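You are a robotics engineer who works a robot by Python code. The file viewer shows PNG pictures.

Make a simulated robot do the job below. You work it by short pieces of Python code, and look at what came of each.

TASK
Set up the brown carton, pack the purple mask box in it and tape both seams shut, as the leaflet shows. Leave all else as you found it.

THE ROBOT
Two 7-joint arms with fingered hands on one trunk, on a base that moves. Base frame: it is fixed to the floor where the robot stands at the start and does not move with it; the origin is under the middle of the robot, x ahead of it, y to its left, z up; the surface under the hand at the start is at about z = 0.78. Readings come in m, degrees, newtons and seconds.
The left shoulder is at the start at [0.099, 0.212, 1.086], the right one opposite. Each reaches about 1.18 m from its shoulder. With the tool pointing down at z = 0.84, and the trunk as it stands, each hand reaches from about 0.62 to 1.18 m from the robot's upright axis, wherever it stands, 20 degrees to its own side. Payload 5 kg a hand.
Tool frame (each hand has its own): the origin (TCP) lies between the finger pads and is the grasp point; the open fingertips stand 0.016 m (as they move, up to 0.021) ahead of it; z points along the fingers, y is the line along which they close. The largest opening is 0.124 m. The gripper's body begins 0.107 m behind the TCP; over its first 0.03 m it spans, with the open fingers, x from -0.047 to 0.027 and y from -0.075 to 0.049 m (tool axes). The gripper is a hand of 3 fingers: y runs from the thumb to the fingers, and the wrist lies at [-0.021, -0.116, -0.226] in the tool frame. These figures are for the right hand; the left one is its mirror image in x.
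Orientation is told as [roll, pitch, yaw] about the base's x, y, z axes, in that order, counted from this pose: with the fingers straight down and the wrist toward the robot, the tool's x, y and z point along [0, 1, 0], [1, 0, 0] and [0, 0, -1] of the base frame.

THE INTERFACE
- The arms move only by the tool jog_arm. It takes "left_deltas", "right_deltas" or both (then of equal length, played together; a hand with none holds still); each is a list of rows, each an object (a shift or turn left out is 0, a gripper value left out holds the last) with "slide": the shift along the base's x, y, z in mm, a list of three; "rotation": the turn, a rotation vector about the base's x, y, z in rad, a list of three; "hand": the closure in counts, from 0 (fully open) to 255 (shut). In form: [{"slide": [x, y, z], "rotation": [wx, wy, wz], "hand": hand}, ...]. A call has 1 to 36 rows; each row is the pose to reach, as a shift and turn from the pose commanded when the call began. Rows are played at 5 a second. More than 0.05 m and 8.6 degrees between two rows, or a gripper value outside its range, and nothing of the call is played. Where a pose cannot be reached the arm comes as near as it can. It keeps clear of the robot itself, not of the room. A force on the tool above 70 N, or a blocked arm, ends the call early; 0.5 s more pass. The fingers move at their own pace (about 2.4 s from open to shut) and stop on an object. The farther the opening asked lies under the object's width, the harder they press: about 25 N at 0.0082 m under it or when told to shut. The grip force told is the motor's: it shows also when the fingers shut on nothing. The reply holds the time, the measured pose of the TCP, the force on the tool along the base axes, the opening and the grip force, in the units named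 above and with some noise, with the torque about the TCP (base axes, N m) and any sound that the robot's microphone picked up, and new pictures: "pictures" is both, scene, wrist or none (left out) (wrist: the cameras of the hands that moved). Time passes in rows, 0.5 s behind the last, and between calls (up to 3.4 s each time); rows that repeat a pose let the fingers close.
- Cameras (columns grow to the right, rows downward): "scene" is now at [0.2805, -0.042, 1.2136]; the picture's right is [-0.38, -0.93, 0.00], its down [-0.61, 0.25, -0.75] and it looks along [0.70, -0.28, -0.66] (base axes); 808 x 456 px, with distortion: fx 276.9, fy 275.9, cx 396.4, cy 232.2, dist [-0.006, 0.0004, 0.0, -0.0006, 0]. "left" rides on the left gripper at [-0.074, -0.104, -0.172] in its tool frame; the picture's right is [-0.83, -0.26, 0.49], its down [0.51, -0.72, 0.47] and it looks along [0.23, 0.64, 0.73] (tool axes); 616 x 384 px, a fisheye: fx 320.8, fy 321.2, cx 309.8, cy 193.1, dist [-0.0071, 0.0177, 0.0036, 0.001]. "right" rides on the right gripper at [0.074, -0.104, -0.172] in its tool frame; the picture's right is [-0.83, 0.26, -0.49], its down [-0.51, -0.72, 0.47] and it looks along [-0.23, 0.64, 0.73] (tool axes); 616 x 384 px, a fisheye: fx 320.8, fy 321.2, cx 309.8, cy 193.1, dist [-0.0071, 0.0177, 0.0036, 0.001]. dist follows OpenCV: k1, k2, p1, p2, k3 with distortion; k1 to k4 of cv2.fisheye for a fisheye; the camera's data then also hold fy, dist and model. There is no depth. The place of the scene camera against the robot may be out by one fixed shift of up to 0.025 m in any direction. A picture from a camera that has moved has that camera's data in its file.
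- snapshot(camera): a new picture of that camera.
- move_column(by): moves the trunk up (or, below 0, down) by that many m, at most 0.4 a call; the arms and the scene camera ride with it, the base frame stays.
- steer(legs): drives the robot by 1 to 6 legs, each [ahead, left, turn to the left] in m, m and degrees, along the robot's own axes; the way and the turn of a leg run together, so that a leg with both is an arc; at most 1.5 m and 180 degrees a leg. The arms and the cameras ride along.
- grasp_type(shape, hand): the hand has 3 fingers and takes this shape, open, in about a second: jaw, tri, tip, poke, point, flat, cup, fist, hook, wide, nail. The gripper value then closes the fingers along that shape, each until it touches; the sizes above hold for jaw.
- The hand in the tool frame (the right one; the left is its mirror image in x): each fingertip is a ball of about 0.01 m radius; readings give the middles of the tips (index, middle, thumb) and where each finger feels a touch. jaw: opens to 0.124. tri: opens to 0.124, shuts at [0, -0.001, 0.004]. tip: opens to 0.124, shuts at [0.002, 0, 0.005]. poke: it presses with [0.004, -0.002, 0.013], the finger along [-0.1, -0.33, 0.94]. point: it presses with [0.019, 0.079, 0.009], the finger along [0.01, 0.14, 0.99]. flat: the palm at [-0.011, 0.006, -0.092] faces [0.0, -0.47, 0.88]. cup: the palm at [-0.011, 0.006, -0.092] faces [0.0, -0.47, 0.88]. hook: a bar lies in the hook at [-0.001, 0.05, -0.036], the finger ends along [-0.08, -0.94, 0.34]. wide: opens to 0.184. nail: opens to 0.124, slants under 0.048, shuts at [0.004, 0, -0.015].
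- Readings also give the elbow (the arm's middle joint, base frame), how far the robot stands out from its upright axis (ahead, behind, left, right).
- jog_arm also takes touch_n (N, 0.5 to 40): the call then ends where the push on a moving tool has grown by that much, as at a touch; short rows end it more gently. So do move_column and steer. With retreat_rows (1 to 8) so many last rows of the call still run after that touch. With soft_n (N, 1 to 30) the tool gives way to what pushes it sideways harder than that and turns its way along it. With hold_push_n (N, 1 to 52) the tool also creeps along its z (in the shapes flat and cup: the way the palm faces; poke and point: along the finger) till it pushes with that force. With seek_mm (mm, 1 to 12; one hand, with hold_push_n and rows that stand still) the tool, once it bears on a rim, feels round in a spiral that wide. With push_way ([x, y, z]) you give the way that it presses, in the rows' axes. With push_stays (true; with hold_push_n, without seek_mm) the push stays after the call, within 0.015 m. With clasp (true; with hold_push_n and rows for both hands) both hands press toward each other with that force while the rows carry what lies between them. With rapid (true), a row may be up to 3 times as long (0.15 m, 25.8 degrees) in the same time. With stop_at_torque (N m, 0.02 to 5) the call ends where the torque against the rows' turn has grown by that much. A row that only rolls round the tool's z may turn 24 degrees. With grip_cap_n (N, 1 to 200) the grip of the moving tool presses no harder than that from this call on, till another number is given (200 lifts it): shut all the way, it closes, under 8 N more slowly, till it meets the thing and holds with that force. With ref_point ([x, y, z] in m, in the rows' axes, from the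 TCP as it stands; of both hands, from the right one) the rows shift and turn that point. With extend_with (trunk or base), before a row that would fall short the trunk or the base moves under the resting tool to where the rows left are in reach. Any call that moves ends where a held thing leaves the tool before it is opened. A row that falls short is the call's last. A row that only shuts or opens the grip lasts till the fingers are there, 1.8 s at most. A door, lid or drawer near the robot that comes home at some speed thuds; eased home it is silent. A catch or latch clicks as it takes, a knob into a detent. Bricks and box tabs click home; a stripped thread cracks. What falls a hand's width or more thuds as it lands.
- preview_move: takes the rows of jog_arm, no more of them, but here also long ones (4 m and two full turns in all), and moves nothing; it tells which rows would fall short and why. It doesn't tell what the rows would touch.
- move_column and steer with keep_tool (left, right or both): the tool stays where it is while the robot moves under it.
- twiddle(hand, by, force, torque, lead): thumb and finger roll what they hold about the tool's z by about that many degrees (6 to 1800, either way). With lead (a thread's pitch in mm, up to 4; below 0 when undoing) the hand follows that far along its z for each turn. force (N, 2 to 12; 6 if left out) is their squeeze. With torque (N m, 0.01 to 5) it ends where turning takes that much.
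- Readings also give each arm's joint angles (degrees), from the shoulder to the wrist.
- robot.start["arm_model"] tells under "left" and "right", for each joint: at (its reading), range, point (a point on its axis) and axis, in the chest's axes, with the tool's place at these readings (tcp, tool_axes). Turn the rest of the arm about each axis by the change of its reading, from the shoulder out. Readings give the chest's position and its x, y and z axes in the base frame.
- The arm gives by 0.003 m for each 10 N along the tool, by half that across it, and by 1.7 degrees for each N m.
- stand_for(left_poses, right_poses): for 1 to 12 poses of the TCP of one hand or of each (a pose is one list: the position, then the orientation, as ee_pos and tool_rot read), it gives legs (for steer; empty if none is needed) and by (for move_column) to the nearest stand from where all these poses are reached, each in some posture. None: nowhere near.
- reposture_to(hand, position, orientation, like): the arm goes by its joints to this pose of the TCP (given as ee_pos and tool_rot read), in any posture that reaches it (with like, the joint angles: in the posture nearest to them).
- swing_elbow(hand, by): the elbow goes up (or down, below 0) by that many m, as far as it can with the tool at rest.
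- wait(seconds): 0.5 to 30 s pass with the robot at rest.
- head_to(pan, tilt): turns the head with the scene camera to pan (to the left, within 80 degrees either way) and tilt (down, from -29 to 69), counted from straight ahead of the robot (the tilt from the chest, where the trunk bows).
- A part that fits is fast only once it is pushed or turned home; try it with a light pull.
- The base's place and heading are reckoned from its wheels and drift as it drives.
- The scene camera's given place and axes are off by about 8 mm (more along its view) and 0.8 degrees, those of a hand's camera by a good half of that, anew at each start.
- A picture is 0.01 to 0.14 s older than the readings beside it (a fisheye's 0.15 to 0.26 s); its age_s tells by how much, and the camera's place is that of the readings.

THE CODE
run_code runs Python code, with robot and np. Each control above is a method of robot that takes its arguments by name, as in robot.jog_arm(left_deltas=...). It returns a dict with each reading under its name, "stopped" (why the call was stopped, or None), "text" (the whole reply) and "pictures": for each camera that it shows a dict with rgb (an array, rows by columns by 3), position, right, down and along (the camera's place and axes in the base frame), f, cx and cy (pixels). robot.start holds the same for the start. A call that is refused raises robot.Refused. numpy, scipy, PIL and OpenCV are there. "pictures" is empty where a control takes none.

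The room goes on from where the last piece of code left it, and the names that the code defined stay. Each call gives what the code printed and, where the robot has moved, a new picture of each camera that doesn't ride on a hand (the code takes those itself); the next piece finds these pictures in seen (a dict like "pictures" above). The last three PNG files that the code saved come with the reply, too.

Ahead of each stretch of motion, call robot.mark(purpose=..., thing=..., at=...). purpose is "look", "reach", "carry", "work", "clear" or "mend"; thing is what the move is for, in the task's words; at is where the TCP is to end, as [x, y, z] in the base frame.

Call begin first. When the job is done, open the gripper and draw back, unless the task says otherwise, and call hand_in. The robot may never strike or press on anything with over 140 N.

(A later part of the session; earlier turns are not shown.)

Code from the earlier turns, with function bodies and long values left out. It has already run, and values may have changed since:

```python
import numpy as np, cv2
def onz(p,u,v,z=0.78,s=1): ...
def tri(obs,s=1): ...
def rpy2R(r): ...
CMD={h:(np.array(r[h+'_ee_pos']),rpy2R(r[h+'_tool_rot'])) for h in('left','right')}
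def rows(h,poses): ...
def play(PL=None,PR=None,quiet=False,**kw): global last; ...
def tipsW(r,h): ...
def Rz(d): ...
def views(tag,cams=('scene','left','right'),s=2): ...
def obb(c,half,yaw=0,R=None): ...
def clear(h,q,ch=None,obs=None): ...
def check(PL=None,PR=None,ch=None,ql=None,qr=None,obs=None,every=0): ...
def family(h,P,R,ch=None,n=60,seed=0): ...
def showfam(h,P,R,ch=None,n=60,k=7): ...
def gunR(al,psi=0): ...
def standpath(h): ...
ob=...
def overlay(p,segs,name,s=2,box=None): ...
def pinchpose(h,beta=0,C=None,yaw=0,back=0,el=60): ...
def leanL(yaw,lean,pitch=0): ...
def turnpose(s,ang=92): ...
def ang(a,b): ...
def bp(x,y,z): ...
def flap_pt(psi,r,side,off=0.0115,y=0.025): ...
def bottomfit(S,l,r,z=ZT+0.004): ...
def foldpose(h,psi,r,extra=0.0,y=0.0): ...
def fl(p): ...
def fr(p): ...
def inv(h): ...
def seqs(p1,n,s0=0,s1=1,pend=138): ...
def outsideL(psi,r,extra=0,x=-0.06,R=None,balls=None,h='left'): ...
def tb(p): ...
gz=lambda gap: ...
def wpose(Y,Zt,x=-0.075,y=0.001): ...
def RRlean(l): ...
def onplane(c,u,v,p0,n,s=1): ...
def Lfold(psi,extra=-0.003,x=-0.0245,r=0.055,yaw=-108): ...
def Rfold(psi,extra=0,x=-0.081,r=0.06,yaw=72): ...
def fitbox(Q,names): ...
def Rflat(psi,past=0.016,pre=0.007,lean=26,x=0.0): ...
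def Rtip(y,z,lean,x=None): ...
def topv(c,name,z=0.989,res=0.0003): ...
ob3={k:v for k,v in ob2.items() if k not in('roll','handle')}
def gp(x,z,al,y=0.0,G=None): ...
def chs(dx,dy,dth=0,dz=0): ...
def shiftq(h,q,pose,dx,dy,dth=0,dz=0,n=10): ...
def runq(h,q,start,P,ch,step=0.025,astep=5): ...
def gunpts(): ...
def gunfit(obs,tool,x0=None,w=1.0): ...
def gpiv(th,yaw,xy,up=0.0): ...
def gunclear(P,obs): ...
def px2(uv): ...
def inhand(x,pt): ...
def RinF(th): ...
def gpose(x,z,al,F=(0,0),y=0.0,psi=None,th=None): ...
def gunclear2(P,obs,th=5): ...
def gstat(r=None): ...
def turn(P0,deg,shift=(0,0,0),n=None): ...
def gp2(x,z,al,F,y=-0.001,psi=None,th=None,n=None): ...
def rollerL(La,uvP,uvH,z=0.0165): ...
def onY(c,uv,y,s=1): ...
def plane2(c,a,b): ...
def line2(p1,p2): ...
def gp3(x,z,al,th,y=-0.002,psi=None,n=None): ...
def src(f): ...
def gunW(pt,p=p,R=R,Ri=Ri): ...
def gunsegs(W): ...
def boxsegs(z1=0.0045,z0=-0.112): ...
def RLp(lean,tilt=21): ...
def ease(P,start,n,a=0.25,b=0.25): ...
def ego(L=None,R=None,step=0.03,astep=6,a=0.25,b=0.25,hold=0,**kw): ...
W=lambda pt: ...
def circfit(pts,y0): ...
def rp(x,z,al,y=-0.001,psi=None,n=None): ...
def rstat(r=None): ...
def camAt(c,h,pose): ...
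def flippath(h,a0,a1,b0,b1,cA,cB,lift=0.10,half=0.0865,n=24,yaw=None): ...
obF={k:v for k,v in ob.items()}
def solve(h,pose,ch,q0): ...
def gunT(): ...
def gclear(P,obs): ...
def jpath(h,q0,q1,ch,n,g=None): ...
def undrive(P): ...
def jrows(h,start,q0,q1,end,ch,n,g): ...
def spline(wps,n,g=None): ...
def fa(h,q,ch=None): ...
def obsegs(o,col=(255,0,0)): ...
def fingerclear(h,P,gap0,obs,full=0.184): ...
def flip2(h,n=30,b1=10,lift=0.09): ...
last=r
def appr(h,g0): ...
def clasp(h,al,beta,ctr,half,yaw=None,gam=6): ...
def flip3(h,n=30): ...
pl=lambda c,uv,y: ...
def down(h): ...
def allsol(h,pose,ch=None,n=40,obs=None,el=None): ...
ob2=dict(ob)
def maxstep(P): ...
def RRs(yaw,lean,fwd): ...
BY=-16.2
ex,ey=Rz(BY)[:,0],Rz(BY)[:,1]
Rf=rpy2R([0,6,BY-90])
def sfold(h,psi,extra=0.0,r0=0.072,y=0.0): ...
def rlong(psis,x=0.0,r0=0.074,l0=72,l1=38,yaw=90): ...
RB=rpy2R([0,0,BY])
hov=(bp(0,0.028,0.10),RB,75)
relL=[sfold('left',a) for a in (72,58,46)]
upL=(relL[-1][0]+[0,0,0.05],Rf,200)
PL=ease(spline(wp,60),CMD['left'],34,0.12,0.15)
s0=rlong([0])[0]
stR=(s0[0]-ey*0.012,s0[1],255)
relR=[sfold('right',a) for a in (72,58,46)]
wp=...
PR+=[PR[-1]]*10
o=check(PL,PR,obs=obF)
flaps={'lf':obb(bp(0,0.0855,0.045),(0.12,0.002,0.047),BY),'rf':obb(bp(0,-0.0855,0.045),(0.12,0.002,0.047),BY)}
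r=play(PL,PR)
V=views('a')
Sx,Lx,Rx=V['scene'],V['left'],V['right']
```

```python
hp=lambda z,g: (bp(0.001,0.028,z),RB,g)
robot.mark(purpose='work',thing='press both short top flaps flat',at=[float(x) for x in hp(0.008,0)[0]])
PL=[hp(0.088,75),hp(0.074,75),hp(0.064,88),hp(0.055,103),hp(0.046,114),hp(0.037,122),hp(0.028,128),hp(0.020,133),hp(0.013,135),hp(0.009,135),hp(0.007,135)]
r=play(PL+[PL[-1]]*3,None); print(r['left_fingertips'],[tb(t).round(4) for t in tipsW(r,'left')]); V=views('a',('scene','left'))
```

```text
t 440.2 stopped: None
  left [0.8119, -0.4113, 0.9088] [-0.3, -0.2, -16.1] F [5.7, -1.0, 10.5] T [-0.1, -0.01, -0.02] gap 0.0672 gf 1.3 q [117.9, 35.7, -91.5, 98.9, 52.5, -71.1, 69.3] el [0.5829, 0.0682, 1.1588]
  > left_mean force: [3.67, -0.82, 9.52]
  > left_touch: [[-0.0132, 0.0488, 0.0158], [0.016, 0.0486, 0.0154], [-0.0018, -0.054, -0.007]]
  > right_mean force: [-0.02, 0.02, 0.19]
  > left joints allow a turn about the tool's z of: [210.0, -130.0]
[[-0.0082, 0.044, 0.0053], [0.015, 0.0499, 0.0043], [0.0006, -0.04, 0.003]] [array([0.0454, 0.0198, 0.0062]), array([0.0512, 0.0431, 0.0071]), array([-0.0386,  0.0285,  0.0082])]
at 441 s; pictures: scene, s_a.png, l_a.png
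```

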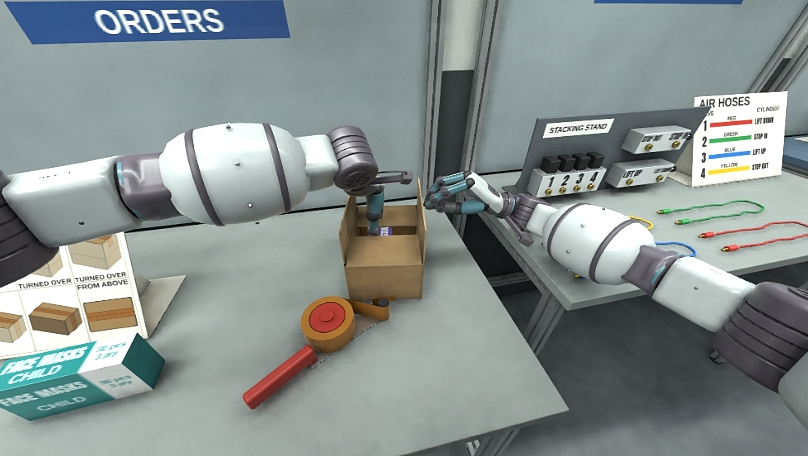

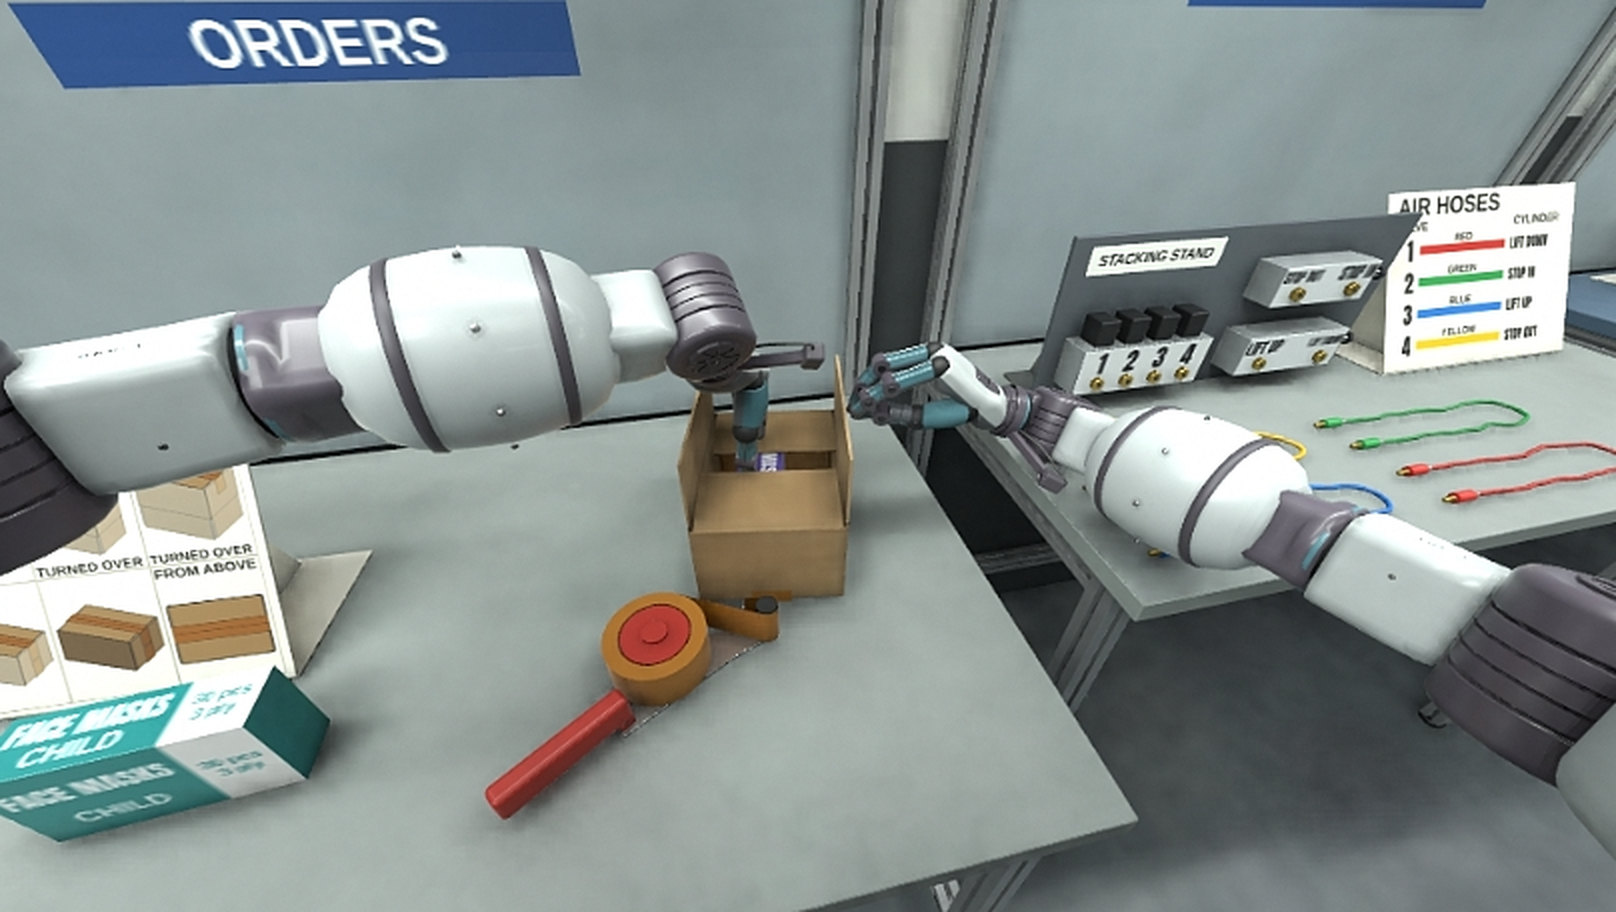

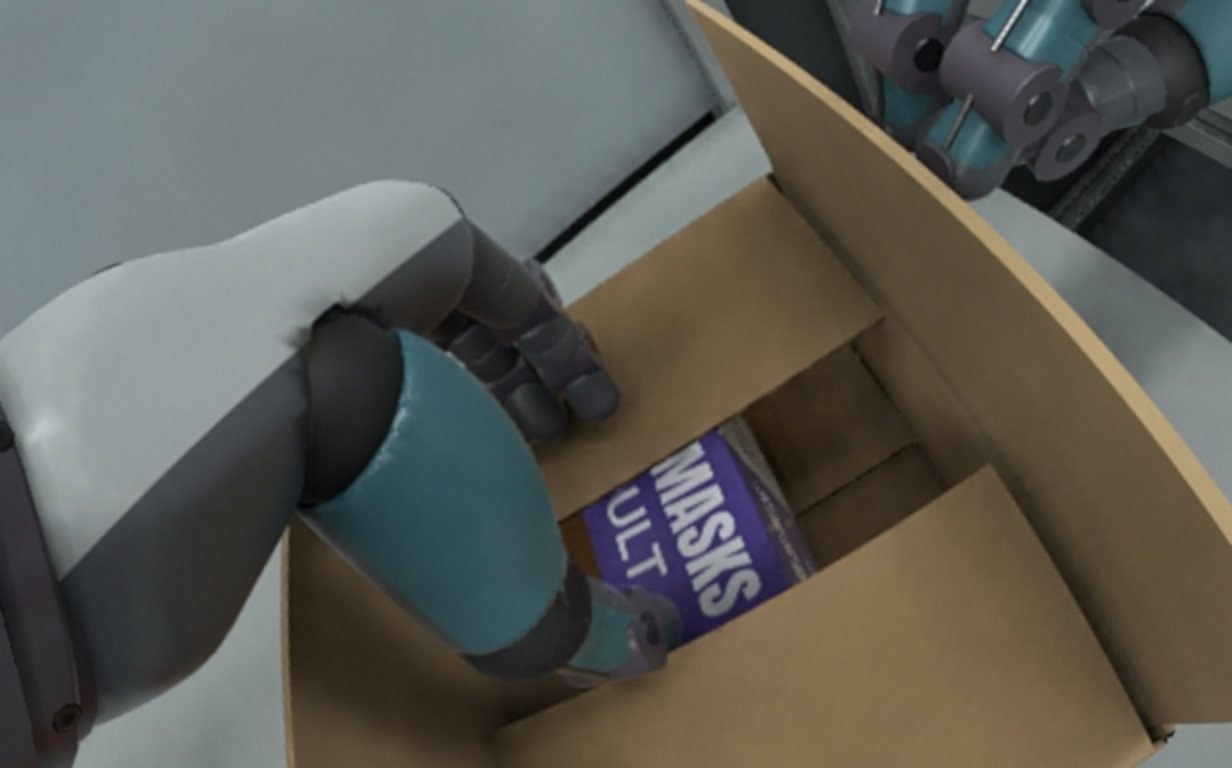

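```python
Sx,Lx=V['scene'],V['left']
for n,obs_ in dict(nearTipR=[(Sx,833,471),(Lx,990,464)],farTipR=[(Sx,833,449),(Lx,883,318)],farHingeR=[(Sx,832,409),(Lx,768,177)],NRc=[(Sx,847,529),(Lx,1167,735)]).items():
    X,e=tri(obs_,2); print(n,tb(X).round(4),e)
print('bottom',[tb(onz(Sx,*uv,z=0.783,s=2)).round(4) for uv in ((698,597),(845,594))])
robot.mark(purpose='mend',thing='near short top flap (thumb slipped off it)',at=[float(x) for x in bp(-0.014,0.028,0.085)])
PL=[(bp(x,0.028,z),RB,g) for x,z,g in ((0.001,0.014,135),(0.0,0.026,125),(-0.002,0.04,110),(-0.003,0.054,100),(-0.005,0.068,85),(-0.009,0.08,62),(-0.014,0.085,62),(-0.014,0.085,62),(-0.014,0.085,62))]
r=play(PL,None); print(r['left_fingertips']); V=views('a',('scene','left'))
```

```text
nearTipR [-0.047  -0.0768  0.0155] [0.0019, 0.0019]
farTipR [ 0.0219 -0.0802 -0.0016] [0.0012, 0.0012]
farHingeR [ 0.1064 -0.0807  0.0071] [0.0011, 0.0011]
NRc [-0.131  -0.087  -0.0008] [0.0002, 0.0002]
bottom [array([-0.1327,  0.09  , -0.1145]), array([-0.1281, -0.0903, -0.1145])]
t 443.8 stopped: None
  left [0.7973, -0.4064, 0.9811] [0.0, 0.2, -16.1] F [0.2, -0.5, -0.3] T [-0.01, 0.01, 0.01] gap 0.1352 gf 0.0 q [123.4, 36.8, -89.5, 101.8, 58.3, -75.9, 68.1] el [0.5837, 0.0779, 1.1951]
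  > left_mean force: [0.02, -0.07, 0.27]
  > right_mean force: [0.02, 0.12, -0.04]
  > left joints allow a turn about the tool's z of: [210.0, -130.0]
[[-0.0076, 0.0764, 0.0016], [0.0153, 0.0784, 0.0007], [-0.0011, -0.0792, -0.0011]]
at 445 s; pictures: scene, s_a.png, l_a.png
```

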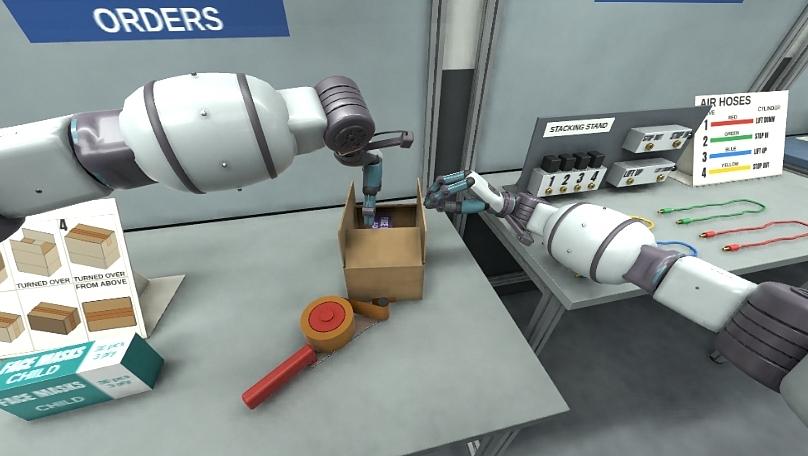

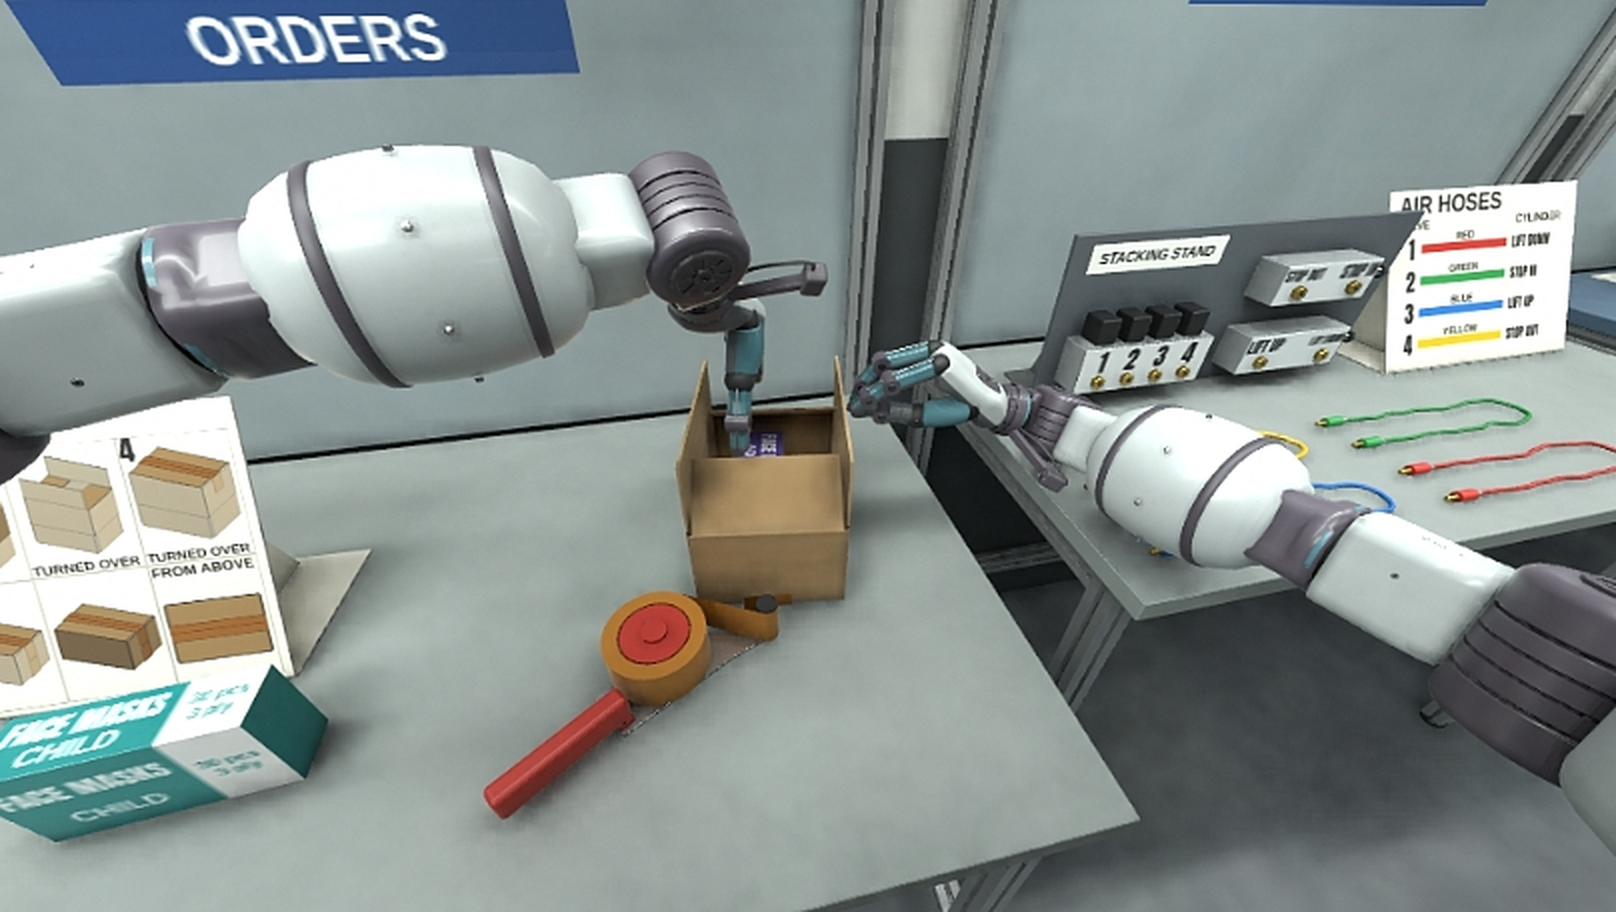

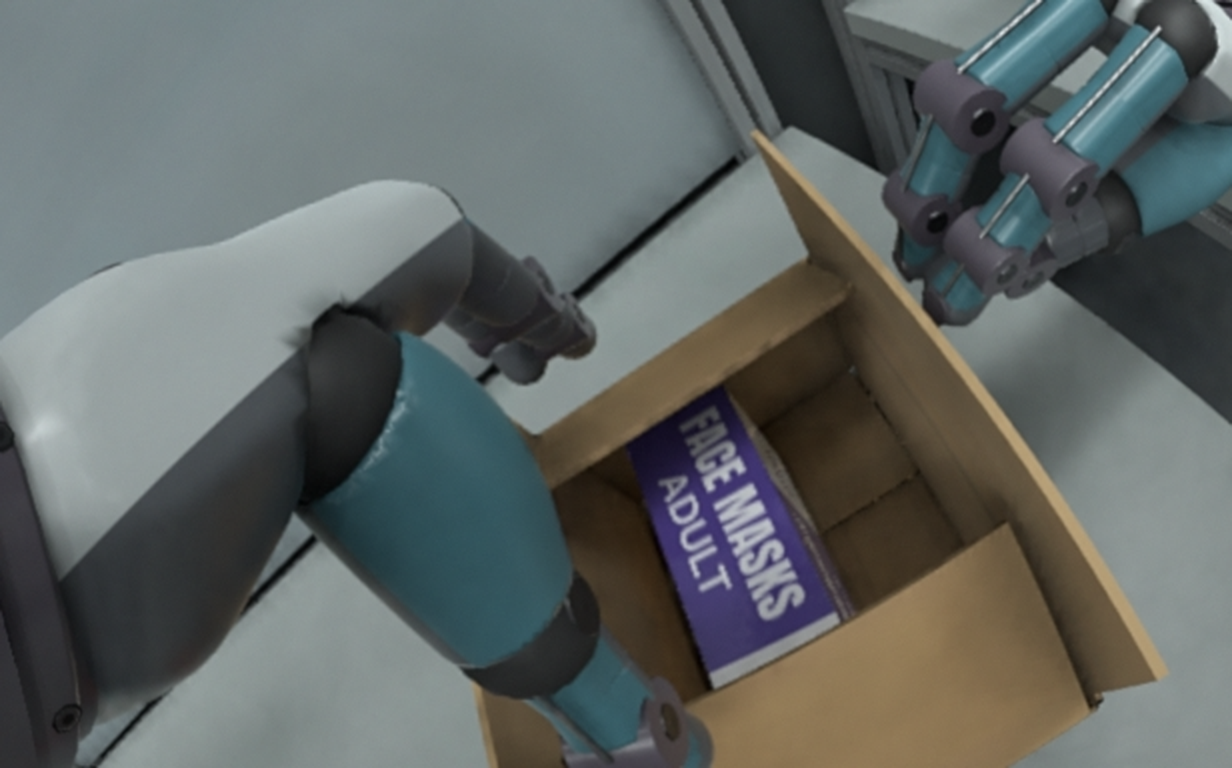

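```python
Sx,Lx=V['scene'],V['left']
for n,obs_ in dict(nearTipR=[(Sx,832,454),(Lx,1007,522)],farTipR=[(Sx,833,409),(Lx,850,288)],NRc=[(Sx,847,532),(Lx,1098,700)],NRh=[(Sx,852,460),(Lx,1166,678)],FRh=[(Sx,837,357),(Lx,755,131)]).items():
    X,e=tri(obs_,2); print(n,tb(X).round(4),e)
robot.mark(purpose='work',thing='press both short top flaps flat',at=[float(x) for x in bp(-0.008,0.028,0.004)])
PL=[(bp(x,0.028,z),RB,g) for x,z,g in ((-0.017,0.076,62),(-0.018,0.065,62),(-0.018,0.055,62),(-0.016,0.045,62),(-0.013,0.035,70),(-0.011,0.026,78),(-0.009,0.018,82),(-0.008,0.012,82),(-0.008,0.008,82))]
r=play(PL+[PL[-1]]*3,None); print(r['left_fingertips'],[tb(t).round(4) for t in tipsW(r,'left')]); V=views('a',('scene','left'))
```

```text
nearTipR [-0.0733 -0.0742  0.0585] [0.0035, 0.0035]
farTipR [ 0.0403 -0.0794  0.0467] [0.0014, 0.0014]
NRc [-0.1357 -0.0866 -0.0026] [0.0004, 0.0004]
NRh [-0.133  -0.0859  0.0938] [0.0006, 0.0006]
FRh [ 0.1096 -0.0853  0.0855] [0.0003, 0.0003]
t 447.7 stopped: None
  left [0.8042, -0.4072, 0.9103] [0.1, -0.8, -16.0] F [0.1, 0.5, 11.1] T [-0.01, -0.53, -0.01] gap 0.1164 gf 0.7 q [118.3, 36.3, -92.3, 100.8, 51.6, -71.5, 71.0] el [0.5855, 0.069, 1.1613]
  > left_mean force: [-0.16, 0.19, 11.39]
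  > left_touch: [-, [0.0151, 0.0738, 0.015], [0.0002, -0.0696, 0.0127]]
  > right_mean force: [0.28, -0.04, -0.19]
  > left joints allow a turn about the tool's z of: [210.0, -120.0]
[[-0.0073, 0.0689, 0.005], [0.0156, 0.0712, 0.0036], [0.0001, -0.0694, 0.0029]] [array([0.0618, 0.0227, 0.0087]), array([0.064 , 0.0456, 0.0102]), array([-0.0765,  0.0296,  0.0089])]
at 449 s; pictures: scene, s_a.png, l_a.png
```

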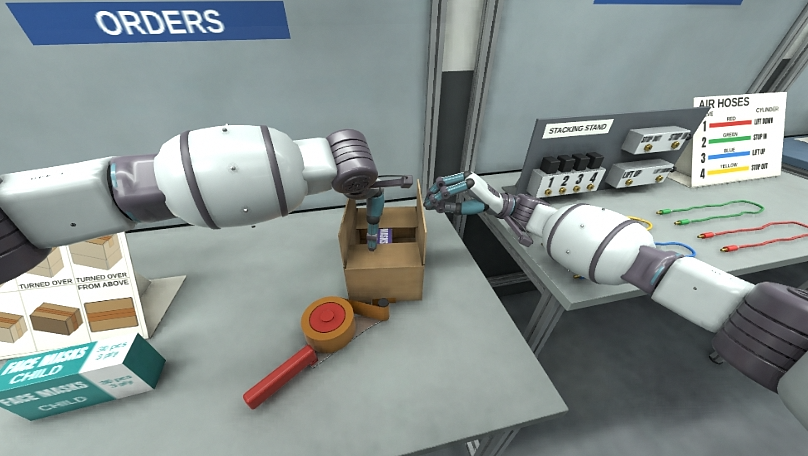

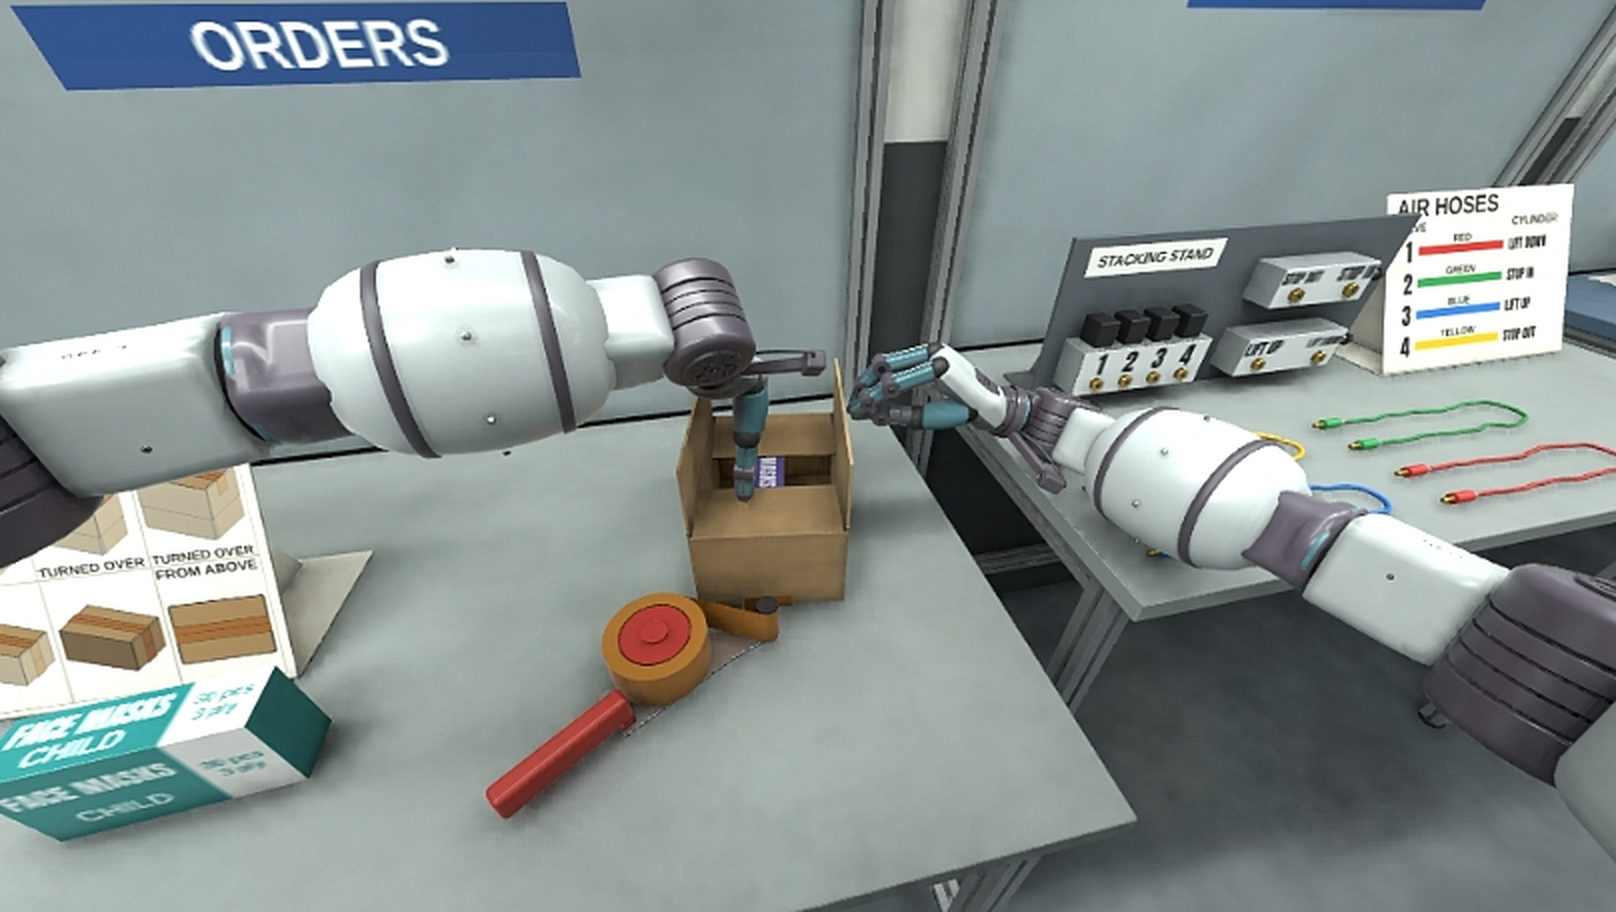

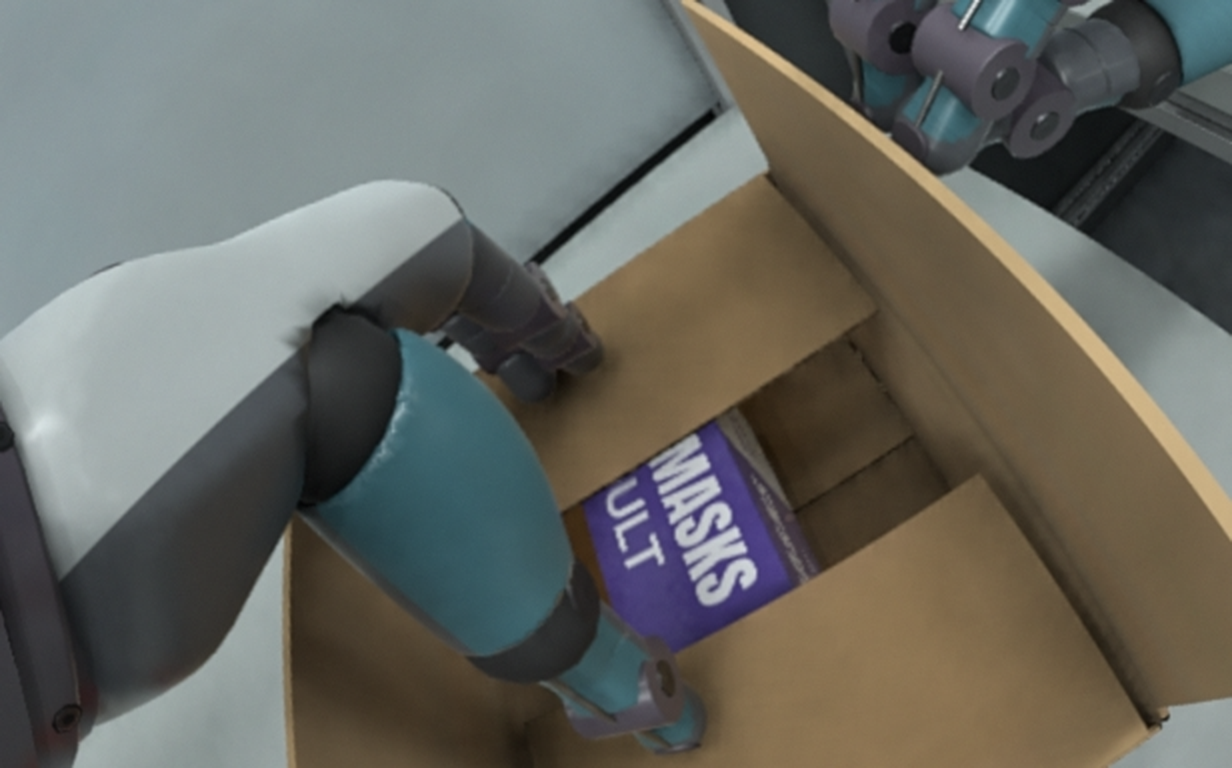

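```python
Sx,Lx=V['scene'],V['left']
for n,obs_ in dict(nearTipR=[(Sx,833,487),(Lx,979,476)],farTipR=[(Sx,831,455),(Lx,874,311)],farHingeR=[(Sx,831,414),(Lx,764,174)],NRc=[(Sx,848,535),(Lx,1164,719)],FRh=[(Sx,835,360),(Lx,684,2)]).items():
    X,e=tri(obs_,2); print(n,tb(X).round(4),e)
print('bottom',[tb(onz(Sx,*uv,z=0.783,s=2)).round(4) for uv in ((696,601),(845,599))])
BC=bp(-0.0195,0.001,0); ob2['carton']=obb(bp(0,0,-0.013),(0.124,0.089,0.104),BY)
FRl=[p[:3] for p in rlong([0,6,14,24,35,46,56,65,72],x=0.02)]
o=check(None,FRl,obs=obF)
robot.mark(purpose='work',thing='fold the right long top flap',at=[float(x) for x in FRl[-1][0]])
pl=CMD['left']; PL=[(pl[0]-[0,0,0.002],pl[1],None)]*(len(FRl)+3)
r=play(PL,[(FRl[0][0]-ey*0.005,FRl[0][1],255)]+FRl+[FRl[-1]]*2); V=views('a')
```

```text
nearTipR [-0.0515 -0.0769 -0.0053] [0.0012, 0.0012]
farTipR [ 0.0216 -0.0792 -0.0097] [0.0024, 0.0024]
farHingeR [ 0.1132 -0.081  -0.0039] [0.0001, 0.0001]
NRc [-0.1372 -0.0882 -0.0031] [0.0004, 0.0004]
FRh [ 0.0959 -0.0821  0.0921] [0.0005, 0.0005]
bottom [array([-0.1384,  0.0918, -0.1145]), array([-0.1353, -0.0901, -0.1145])]
right n 9 err 0.0000@2 clear 0.104 f15-table2@0 margin (46, 6) @ 0 qend [108.  36. -88.  71. -11.  53.  84.] elbow [ 0.33 -0.83  1.09]
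mutual 0.063 palm2 palm2
t 451.3 stopped: None
  left [0.8038, -0.4091, 0.9105] [0.1, -1.1, -15.9] F [-0.3, 1.1, 11.4] T [-0.05, -0.6, 0.0] gap 0.1154 gf 0.2 q [118.2, 36.4, -92.4, 100.9, 51.3, -71.4, 71.1] el [0.5841, 0.0717, 1.1623]
  right [0.7923, -0.4662, 0.9377] [-0.7, -44.8, 73.8] F [-1.4, -0.3, 4.2] T [0.04, 0.05, 0.01] gap 0.0 gf 25.3 q [107.4, 36.6, -87.7, 72.3, -12.3, 51.7, 84.8] el [0.3273, -0.8248, 1.089]
  > left_mean force: [-0.7, 1.03, 11.85]
  > left_touch: [-, [0.0133, 0.0729, 0.0148], [0.002, -0.0711, 0.0126]]
  > right_mean force: [-1.7, -1.64, 4.11]
  > left joints allow a turn about the tool's z of: [210.0, -120.0]
  > right joints allow a turn about the tool's z of: [110.0, -360.0]
at 451 s; pictures: scene, s_a.png, l_a.png, r_a.png
```

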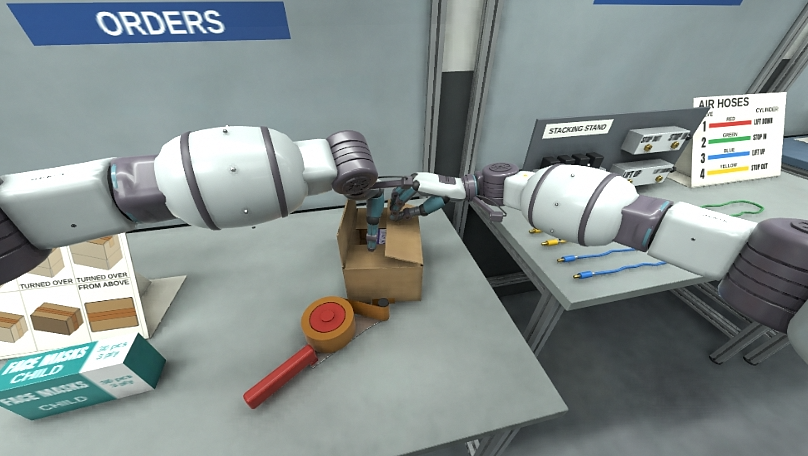

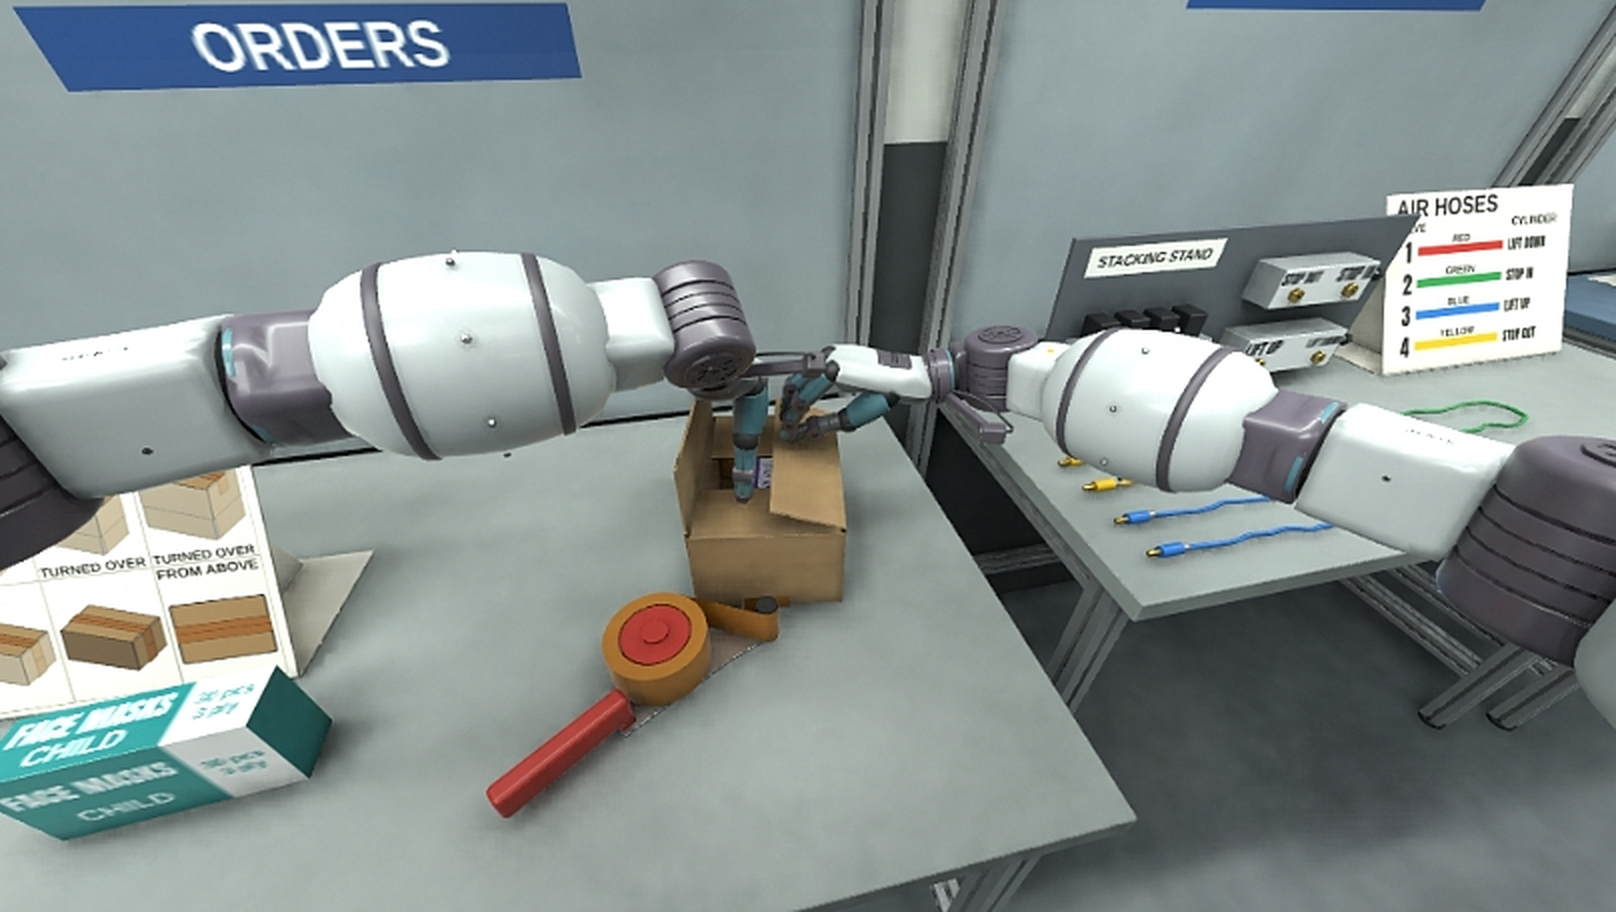

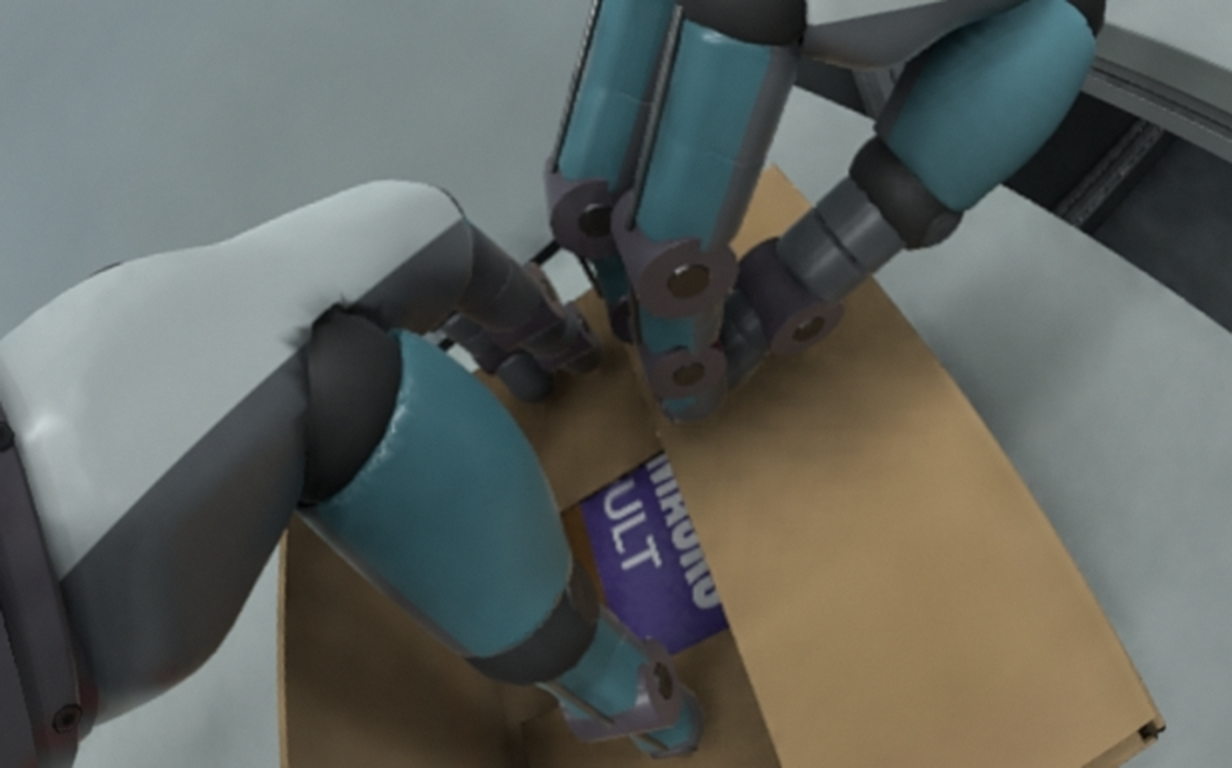

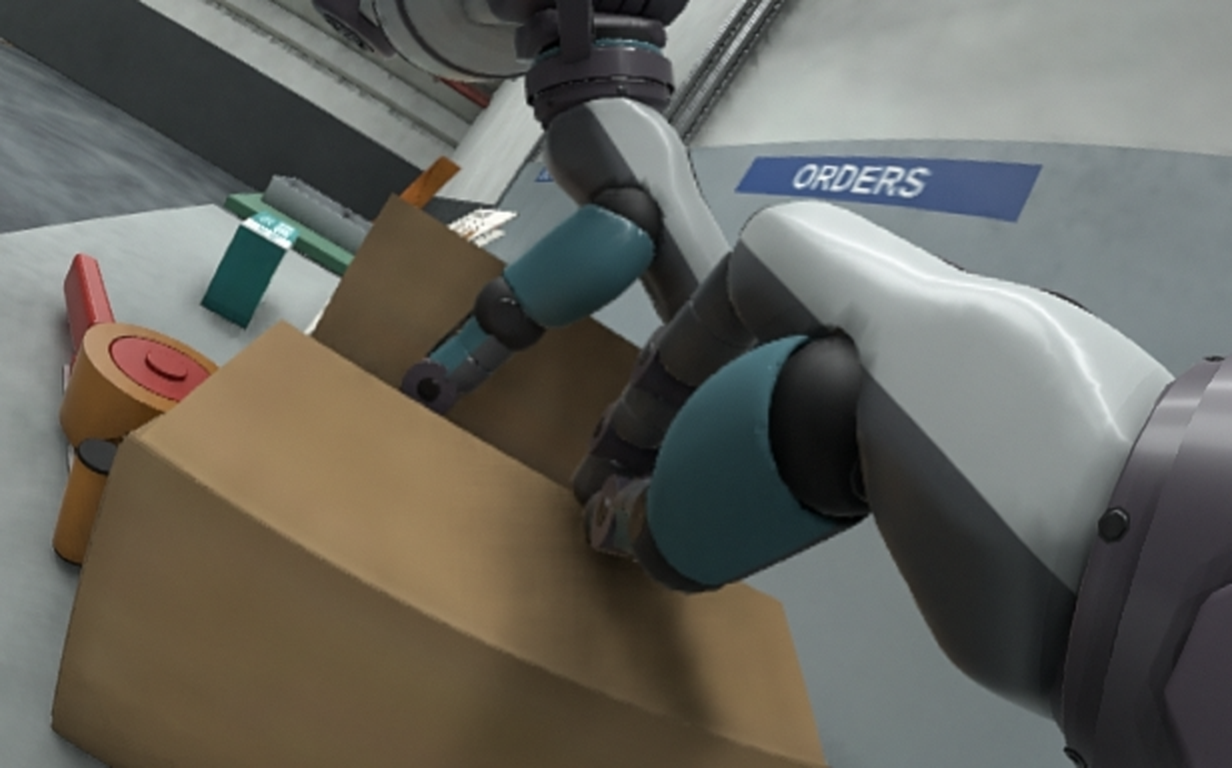

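```python
FRl=[p[:3] for p in rlong([80,86,90],x=0.02)]; FRl+=[(FRl[-1][0]-[0,0,0.003],FRl[-1][1],255),(FRl[-1][0]-[0,0,0.0055],FRl[-1][1],255)]
RS=rpy2R([0,-2,BY-90]); THB=np.array([0,-0.030,0.0035])
def llong(psi,extra=0.0,x=-0.084):
    a=np.radians(psi); r_=0.066-0.01*a; d=np.array([0,-np.sin(a),np.cos(a)]); n=np.array([0,np.cos(a),np.sin(a)])
    return (bp(*(np.array([x,0.0855,0.003])+d*r_+n*(0.0115+extra)))-RS@THB,RS,200)
s0=llong(0,0.010); p0=CMD['left'][0]
wp=[CMD['left']+(82,),(p0+[0,0,0.03],RB,82),(bp(0.0,0.032,0.09),rpy2R([0,0,BY-8]),200),(bp(-0.04,0.055,0.135),rpy2R([0,0,BY-50]),200),(s0[0]+[0,0,0.05],RS,200),(s0[0]+[0,0,0.02],RS,200),s0]
PL=[CMD['left']+(None,)]*5+ease(spline(wp,50),CMD['left'],21,0.15,0.2); PR=FRl+[FRl[-1]]*(len(PL)-len(FRl))
o=check(PL,PR,obs=obF); print(maxstep(PL)); lf={'lf':obb(bp(0,0.0865,0.045),(0.12,0.002,0.047),BY)}
print(fingerclear('left',PL,0.12,lf),[tb(p[0]).round(3).tolist() for p in PL[5::2]])
o2=check([llong(a) for a in (0,20,45,70,90)],None,ql=o['left'][-1],qr=o['right'][-1],obs=obF)
t=robot.preview_move(left_deltas=rows('left',PL),right_deltas=rows('right',PR))['text'].split('\n')[0]; print(t)
```

```text
left n 26 err 0.0000@9 clear 0.165 f21-leaf@25 margin (41, 4) @ 9 qend [112.  46. -77.  95. 112. -69. -47.] elbow [0.55 0.15 1.14]
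right n 26 err 0.0000@0 clear 0.172 wr2-table@0 margin (55, 3) @ 2 qend [110.  35. -92.  71. -16.  51.  88.] elbow [ 0.33 -0.82  1.11]
mutual 0.047 palm2 palm2
(np.float64(8.1), np.float64(0.032))
(np.float64(0.004322602140660759), 'lf', 24) [[0.012, 0.027, 0.012], [0.009, 0.028, 0.056], [-0.007, 0.035, 0.11], [-0.018, 0.042, 0.13], [-0.028, 0.048, 0.132], [-0.041, 0.055, 0.135], [-0.057, 0.064, 0.15], [-0.073, 0.072, 0.157], [-0.083, 0.077, 0.135], [-0.084, 0.077, 0.09], [-0.084, 0.077, 0.074]]
left n 5 err 0.0000@1 clear 0.158 palm2-roll@4 margin (46, 6) @ 0 qend [110.  40. -80.  94. 107. -63. -43.] elbow [0.57 0.11 1.12]
mutual 0.061 palm2 palm2
every row is in reach
at 451 s; pictures: scene
```

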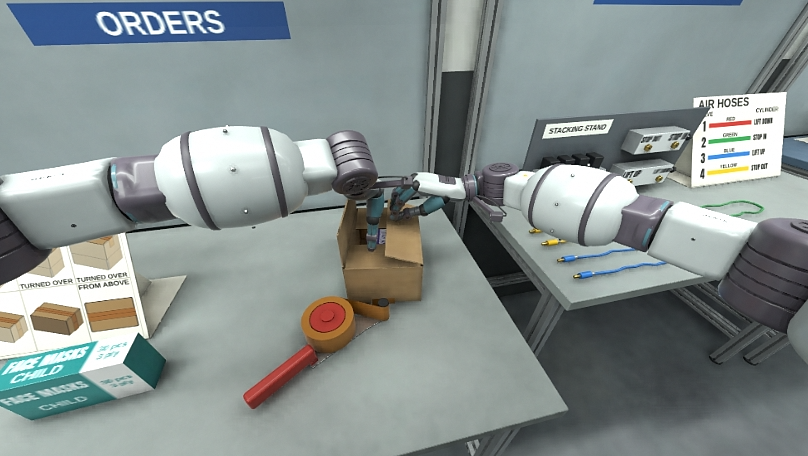

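```python
Sx,Lx,Rx=V['scene'],V['left'],V['right']
X,e=tri([(Sx,673,470),(Rx,391,195)],2); print('left flap near top',tb(X).round(4),e, [tb(onz(Lx,*uv,z=BC[2]+0.09,s=2)).round(4) for uv in ((283,600),(283,760))])
X2,e=tri([(Sx,847,536),(Lx,1162,733),(Rx,131,436)],2); print('NRc',tb(X2).round(4),e)
dyL=float(np.clip(tb(X)[1]-0.0865,-0.004,0.006)); print(dyL)
PL=[(p+ey*dyL*min(1,i/15),R,g) for i,(p,R,g) in enumerate(PL)]
robot.mark(purpose='reach',thing='left long top flap (right hand holds the right one flat)',at=[float(x) for x in PL[-1][0]])
r=play(PL+[PL[-1]]*2,PR+[PR[-1]]*2); print([tb(t).round(4) for t in tipsW(r,'left')]); V=views('a')
```

```text
left flap near top [-0.1232  0.0895  0.0917] [0.0004, 0.0004] [array([-0.0188,  0.09  ,  0.09  ]), array([-0.0609,  0.0912,  0.09  ])]
NRc [-0.1213 -0.0856  0.0026] [0.0031, 0.001, 0.0027]
0.0030122817617237174
t 453.4 stopped: stopped in row 9 (left hand): the held thing left the tool; the commanded pose is now the measured one
  left [0.8053, -0.4064, 0.9248] [0.0, -0.2, -16.1] F [0.8, -0.9, 0.5] T [0.02, 0.08, -0.02] gap 0.0881 gf 24.5 q [119.4, 36.5, -91.4, 100.9, 53.5, -72.6, 69.7] el [0.5846, 0.0764, 1.1682]
  right [0.7983, -0.4616, 0.9195] [0.0, -38.1, 73.5] F [-0.7, 0.7, 3.1] T [0.06, 0.03, 0.06] gap 0.0 gf 25.1 q [111.4, 35.6, -93.1, 72.6, -15.5, 49.9, 88.3] el [0.3382, -0.8223, 1.1095]
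  > left joints allow a turn about the tool's z of: [210.0, -120.0]
  > right joints allow a turn about the tool's z of: [100.0, -360.0]
  > stopped in row 9 (left hand): the held thing left the tool; the commanded pose is now the measured one
[array([0.0511, 0.0216, 0.0214]), array([0.0678, 0.0443, 0.0223]), array([-0.0205,  0.028 ,  0.0198])]
at 455 s; pictures: scene, s_a.png, l_a.png, r_a.png
```

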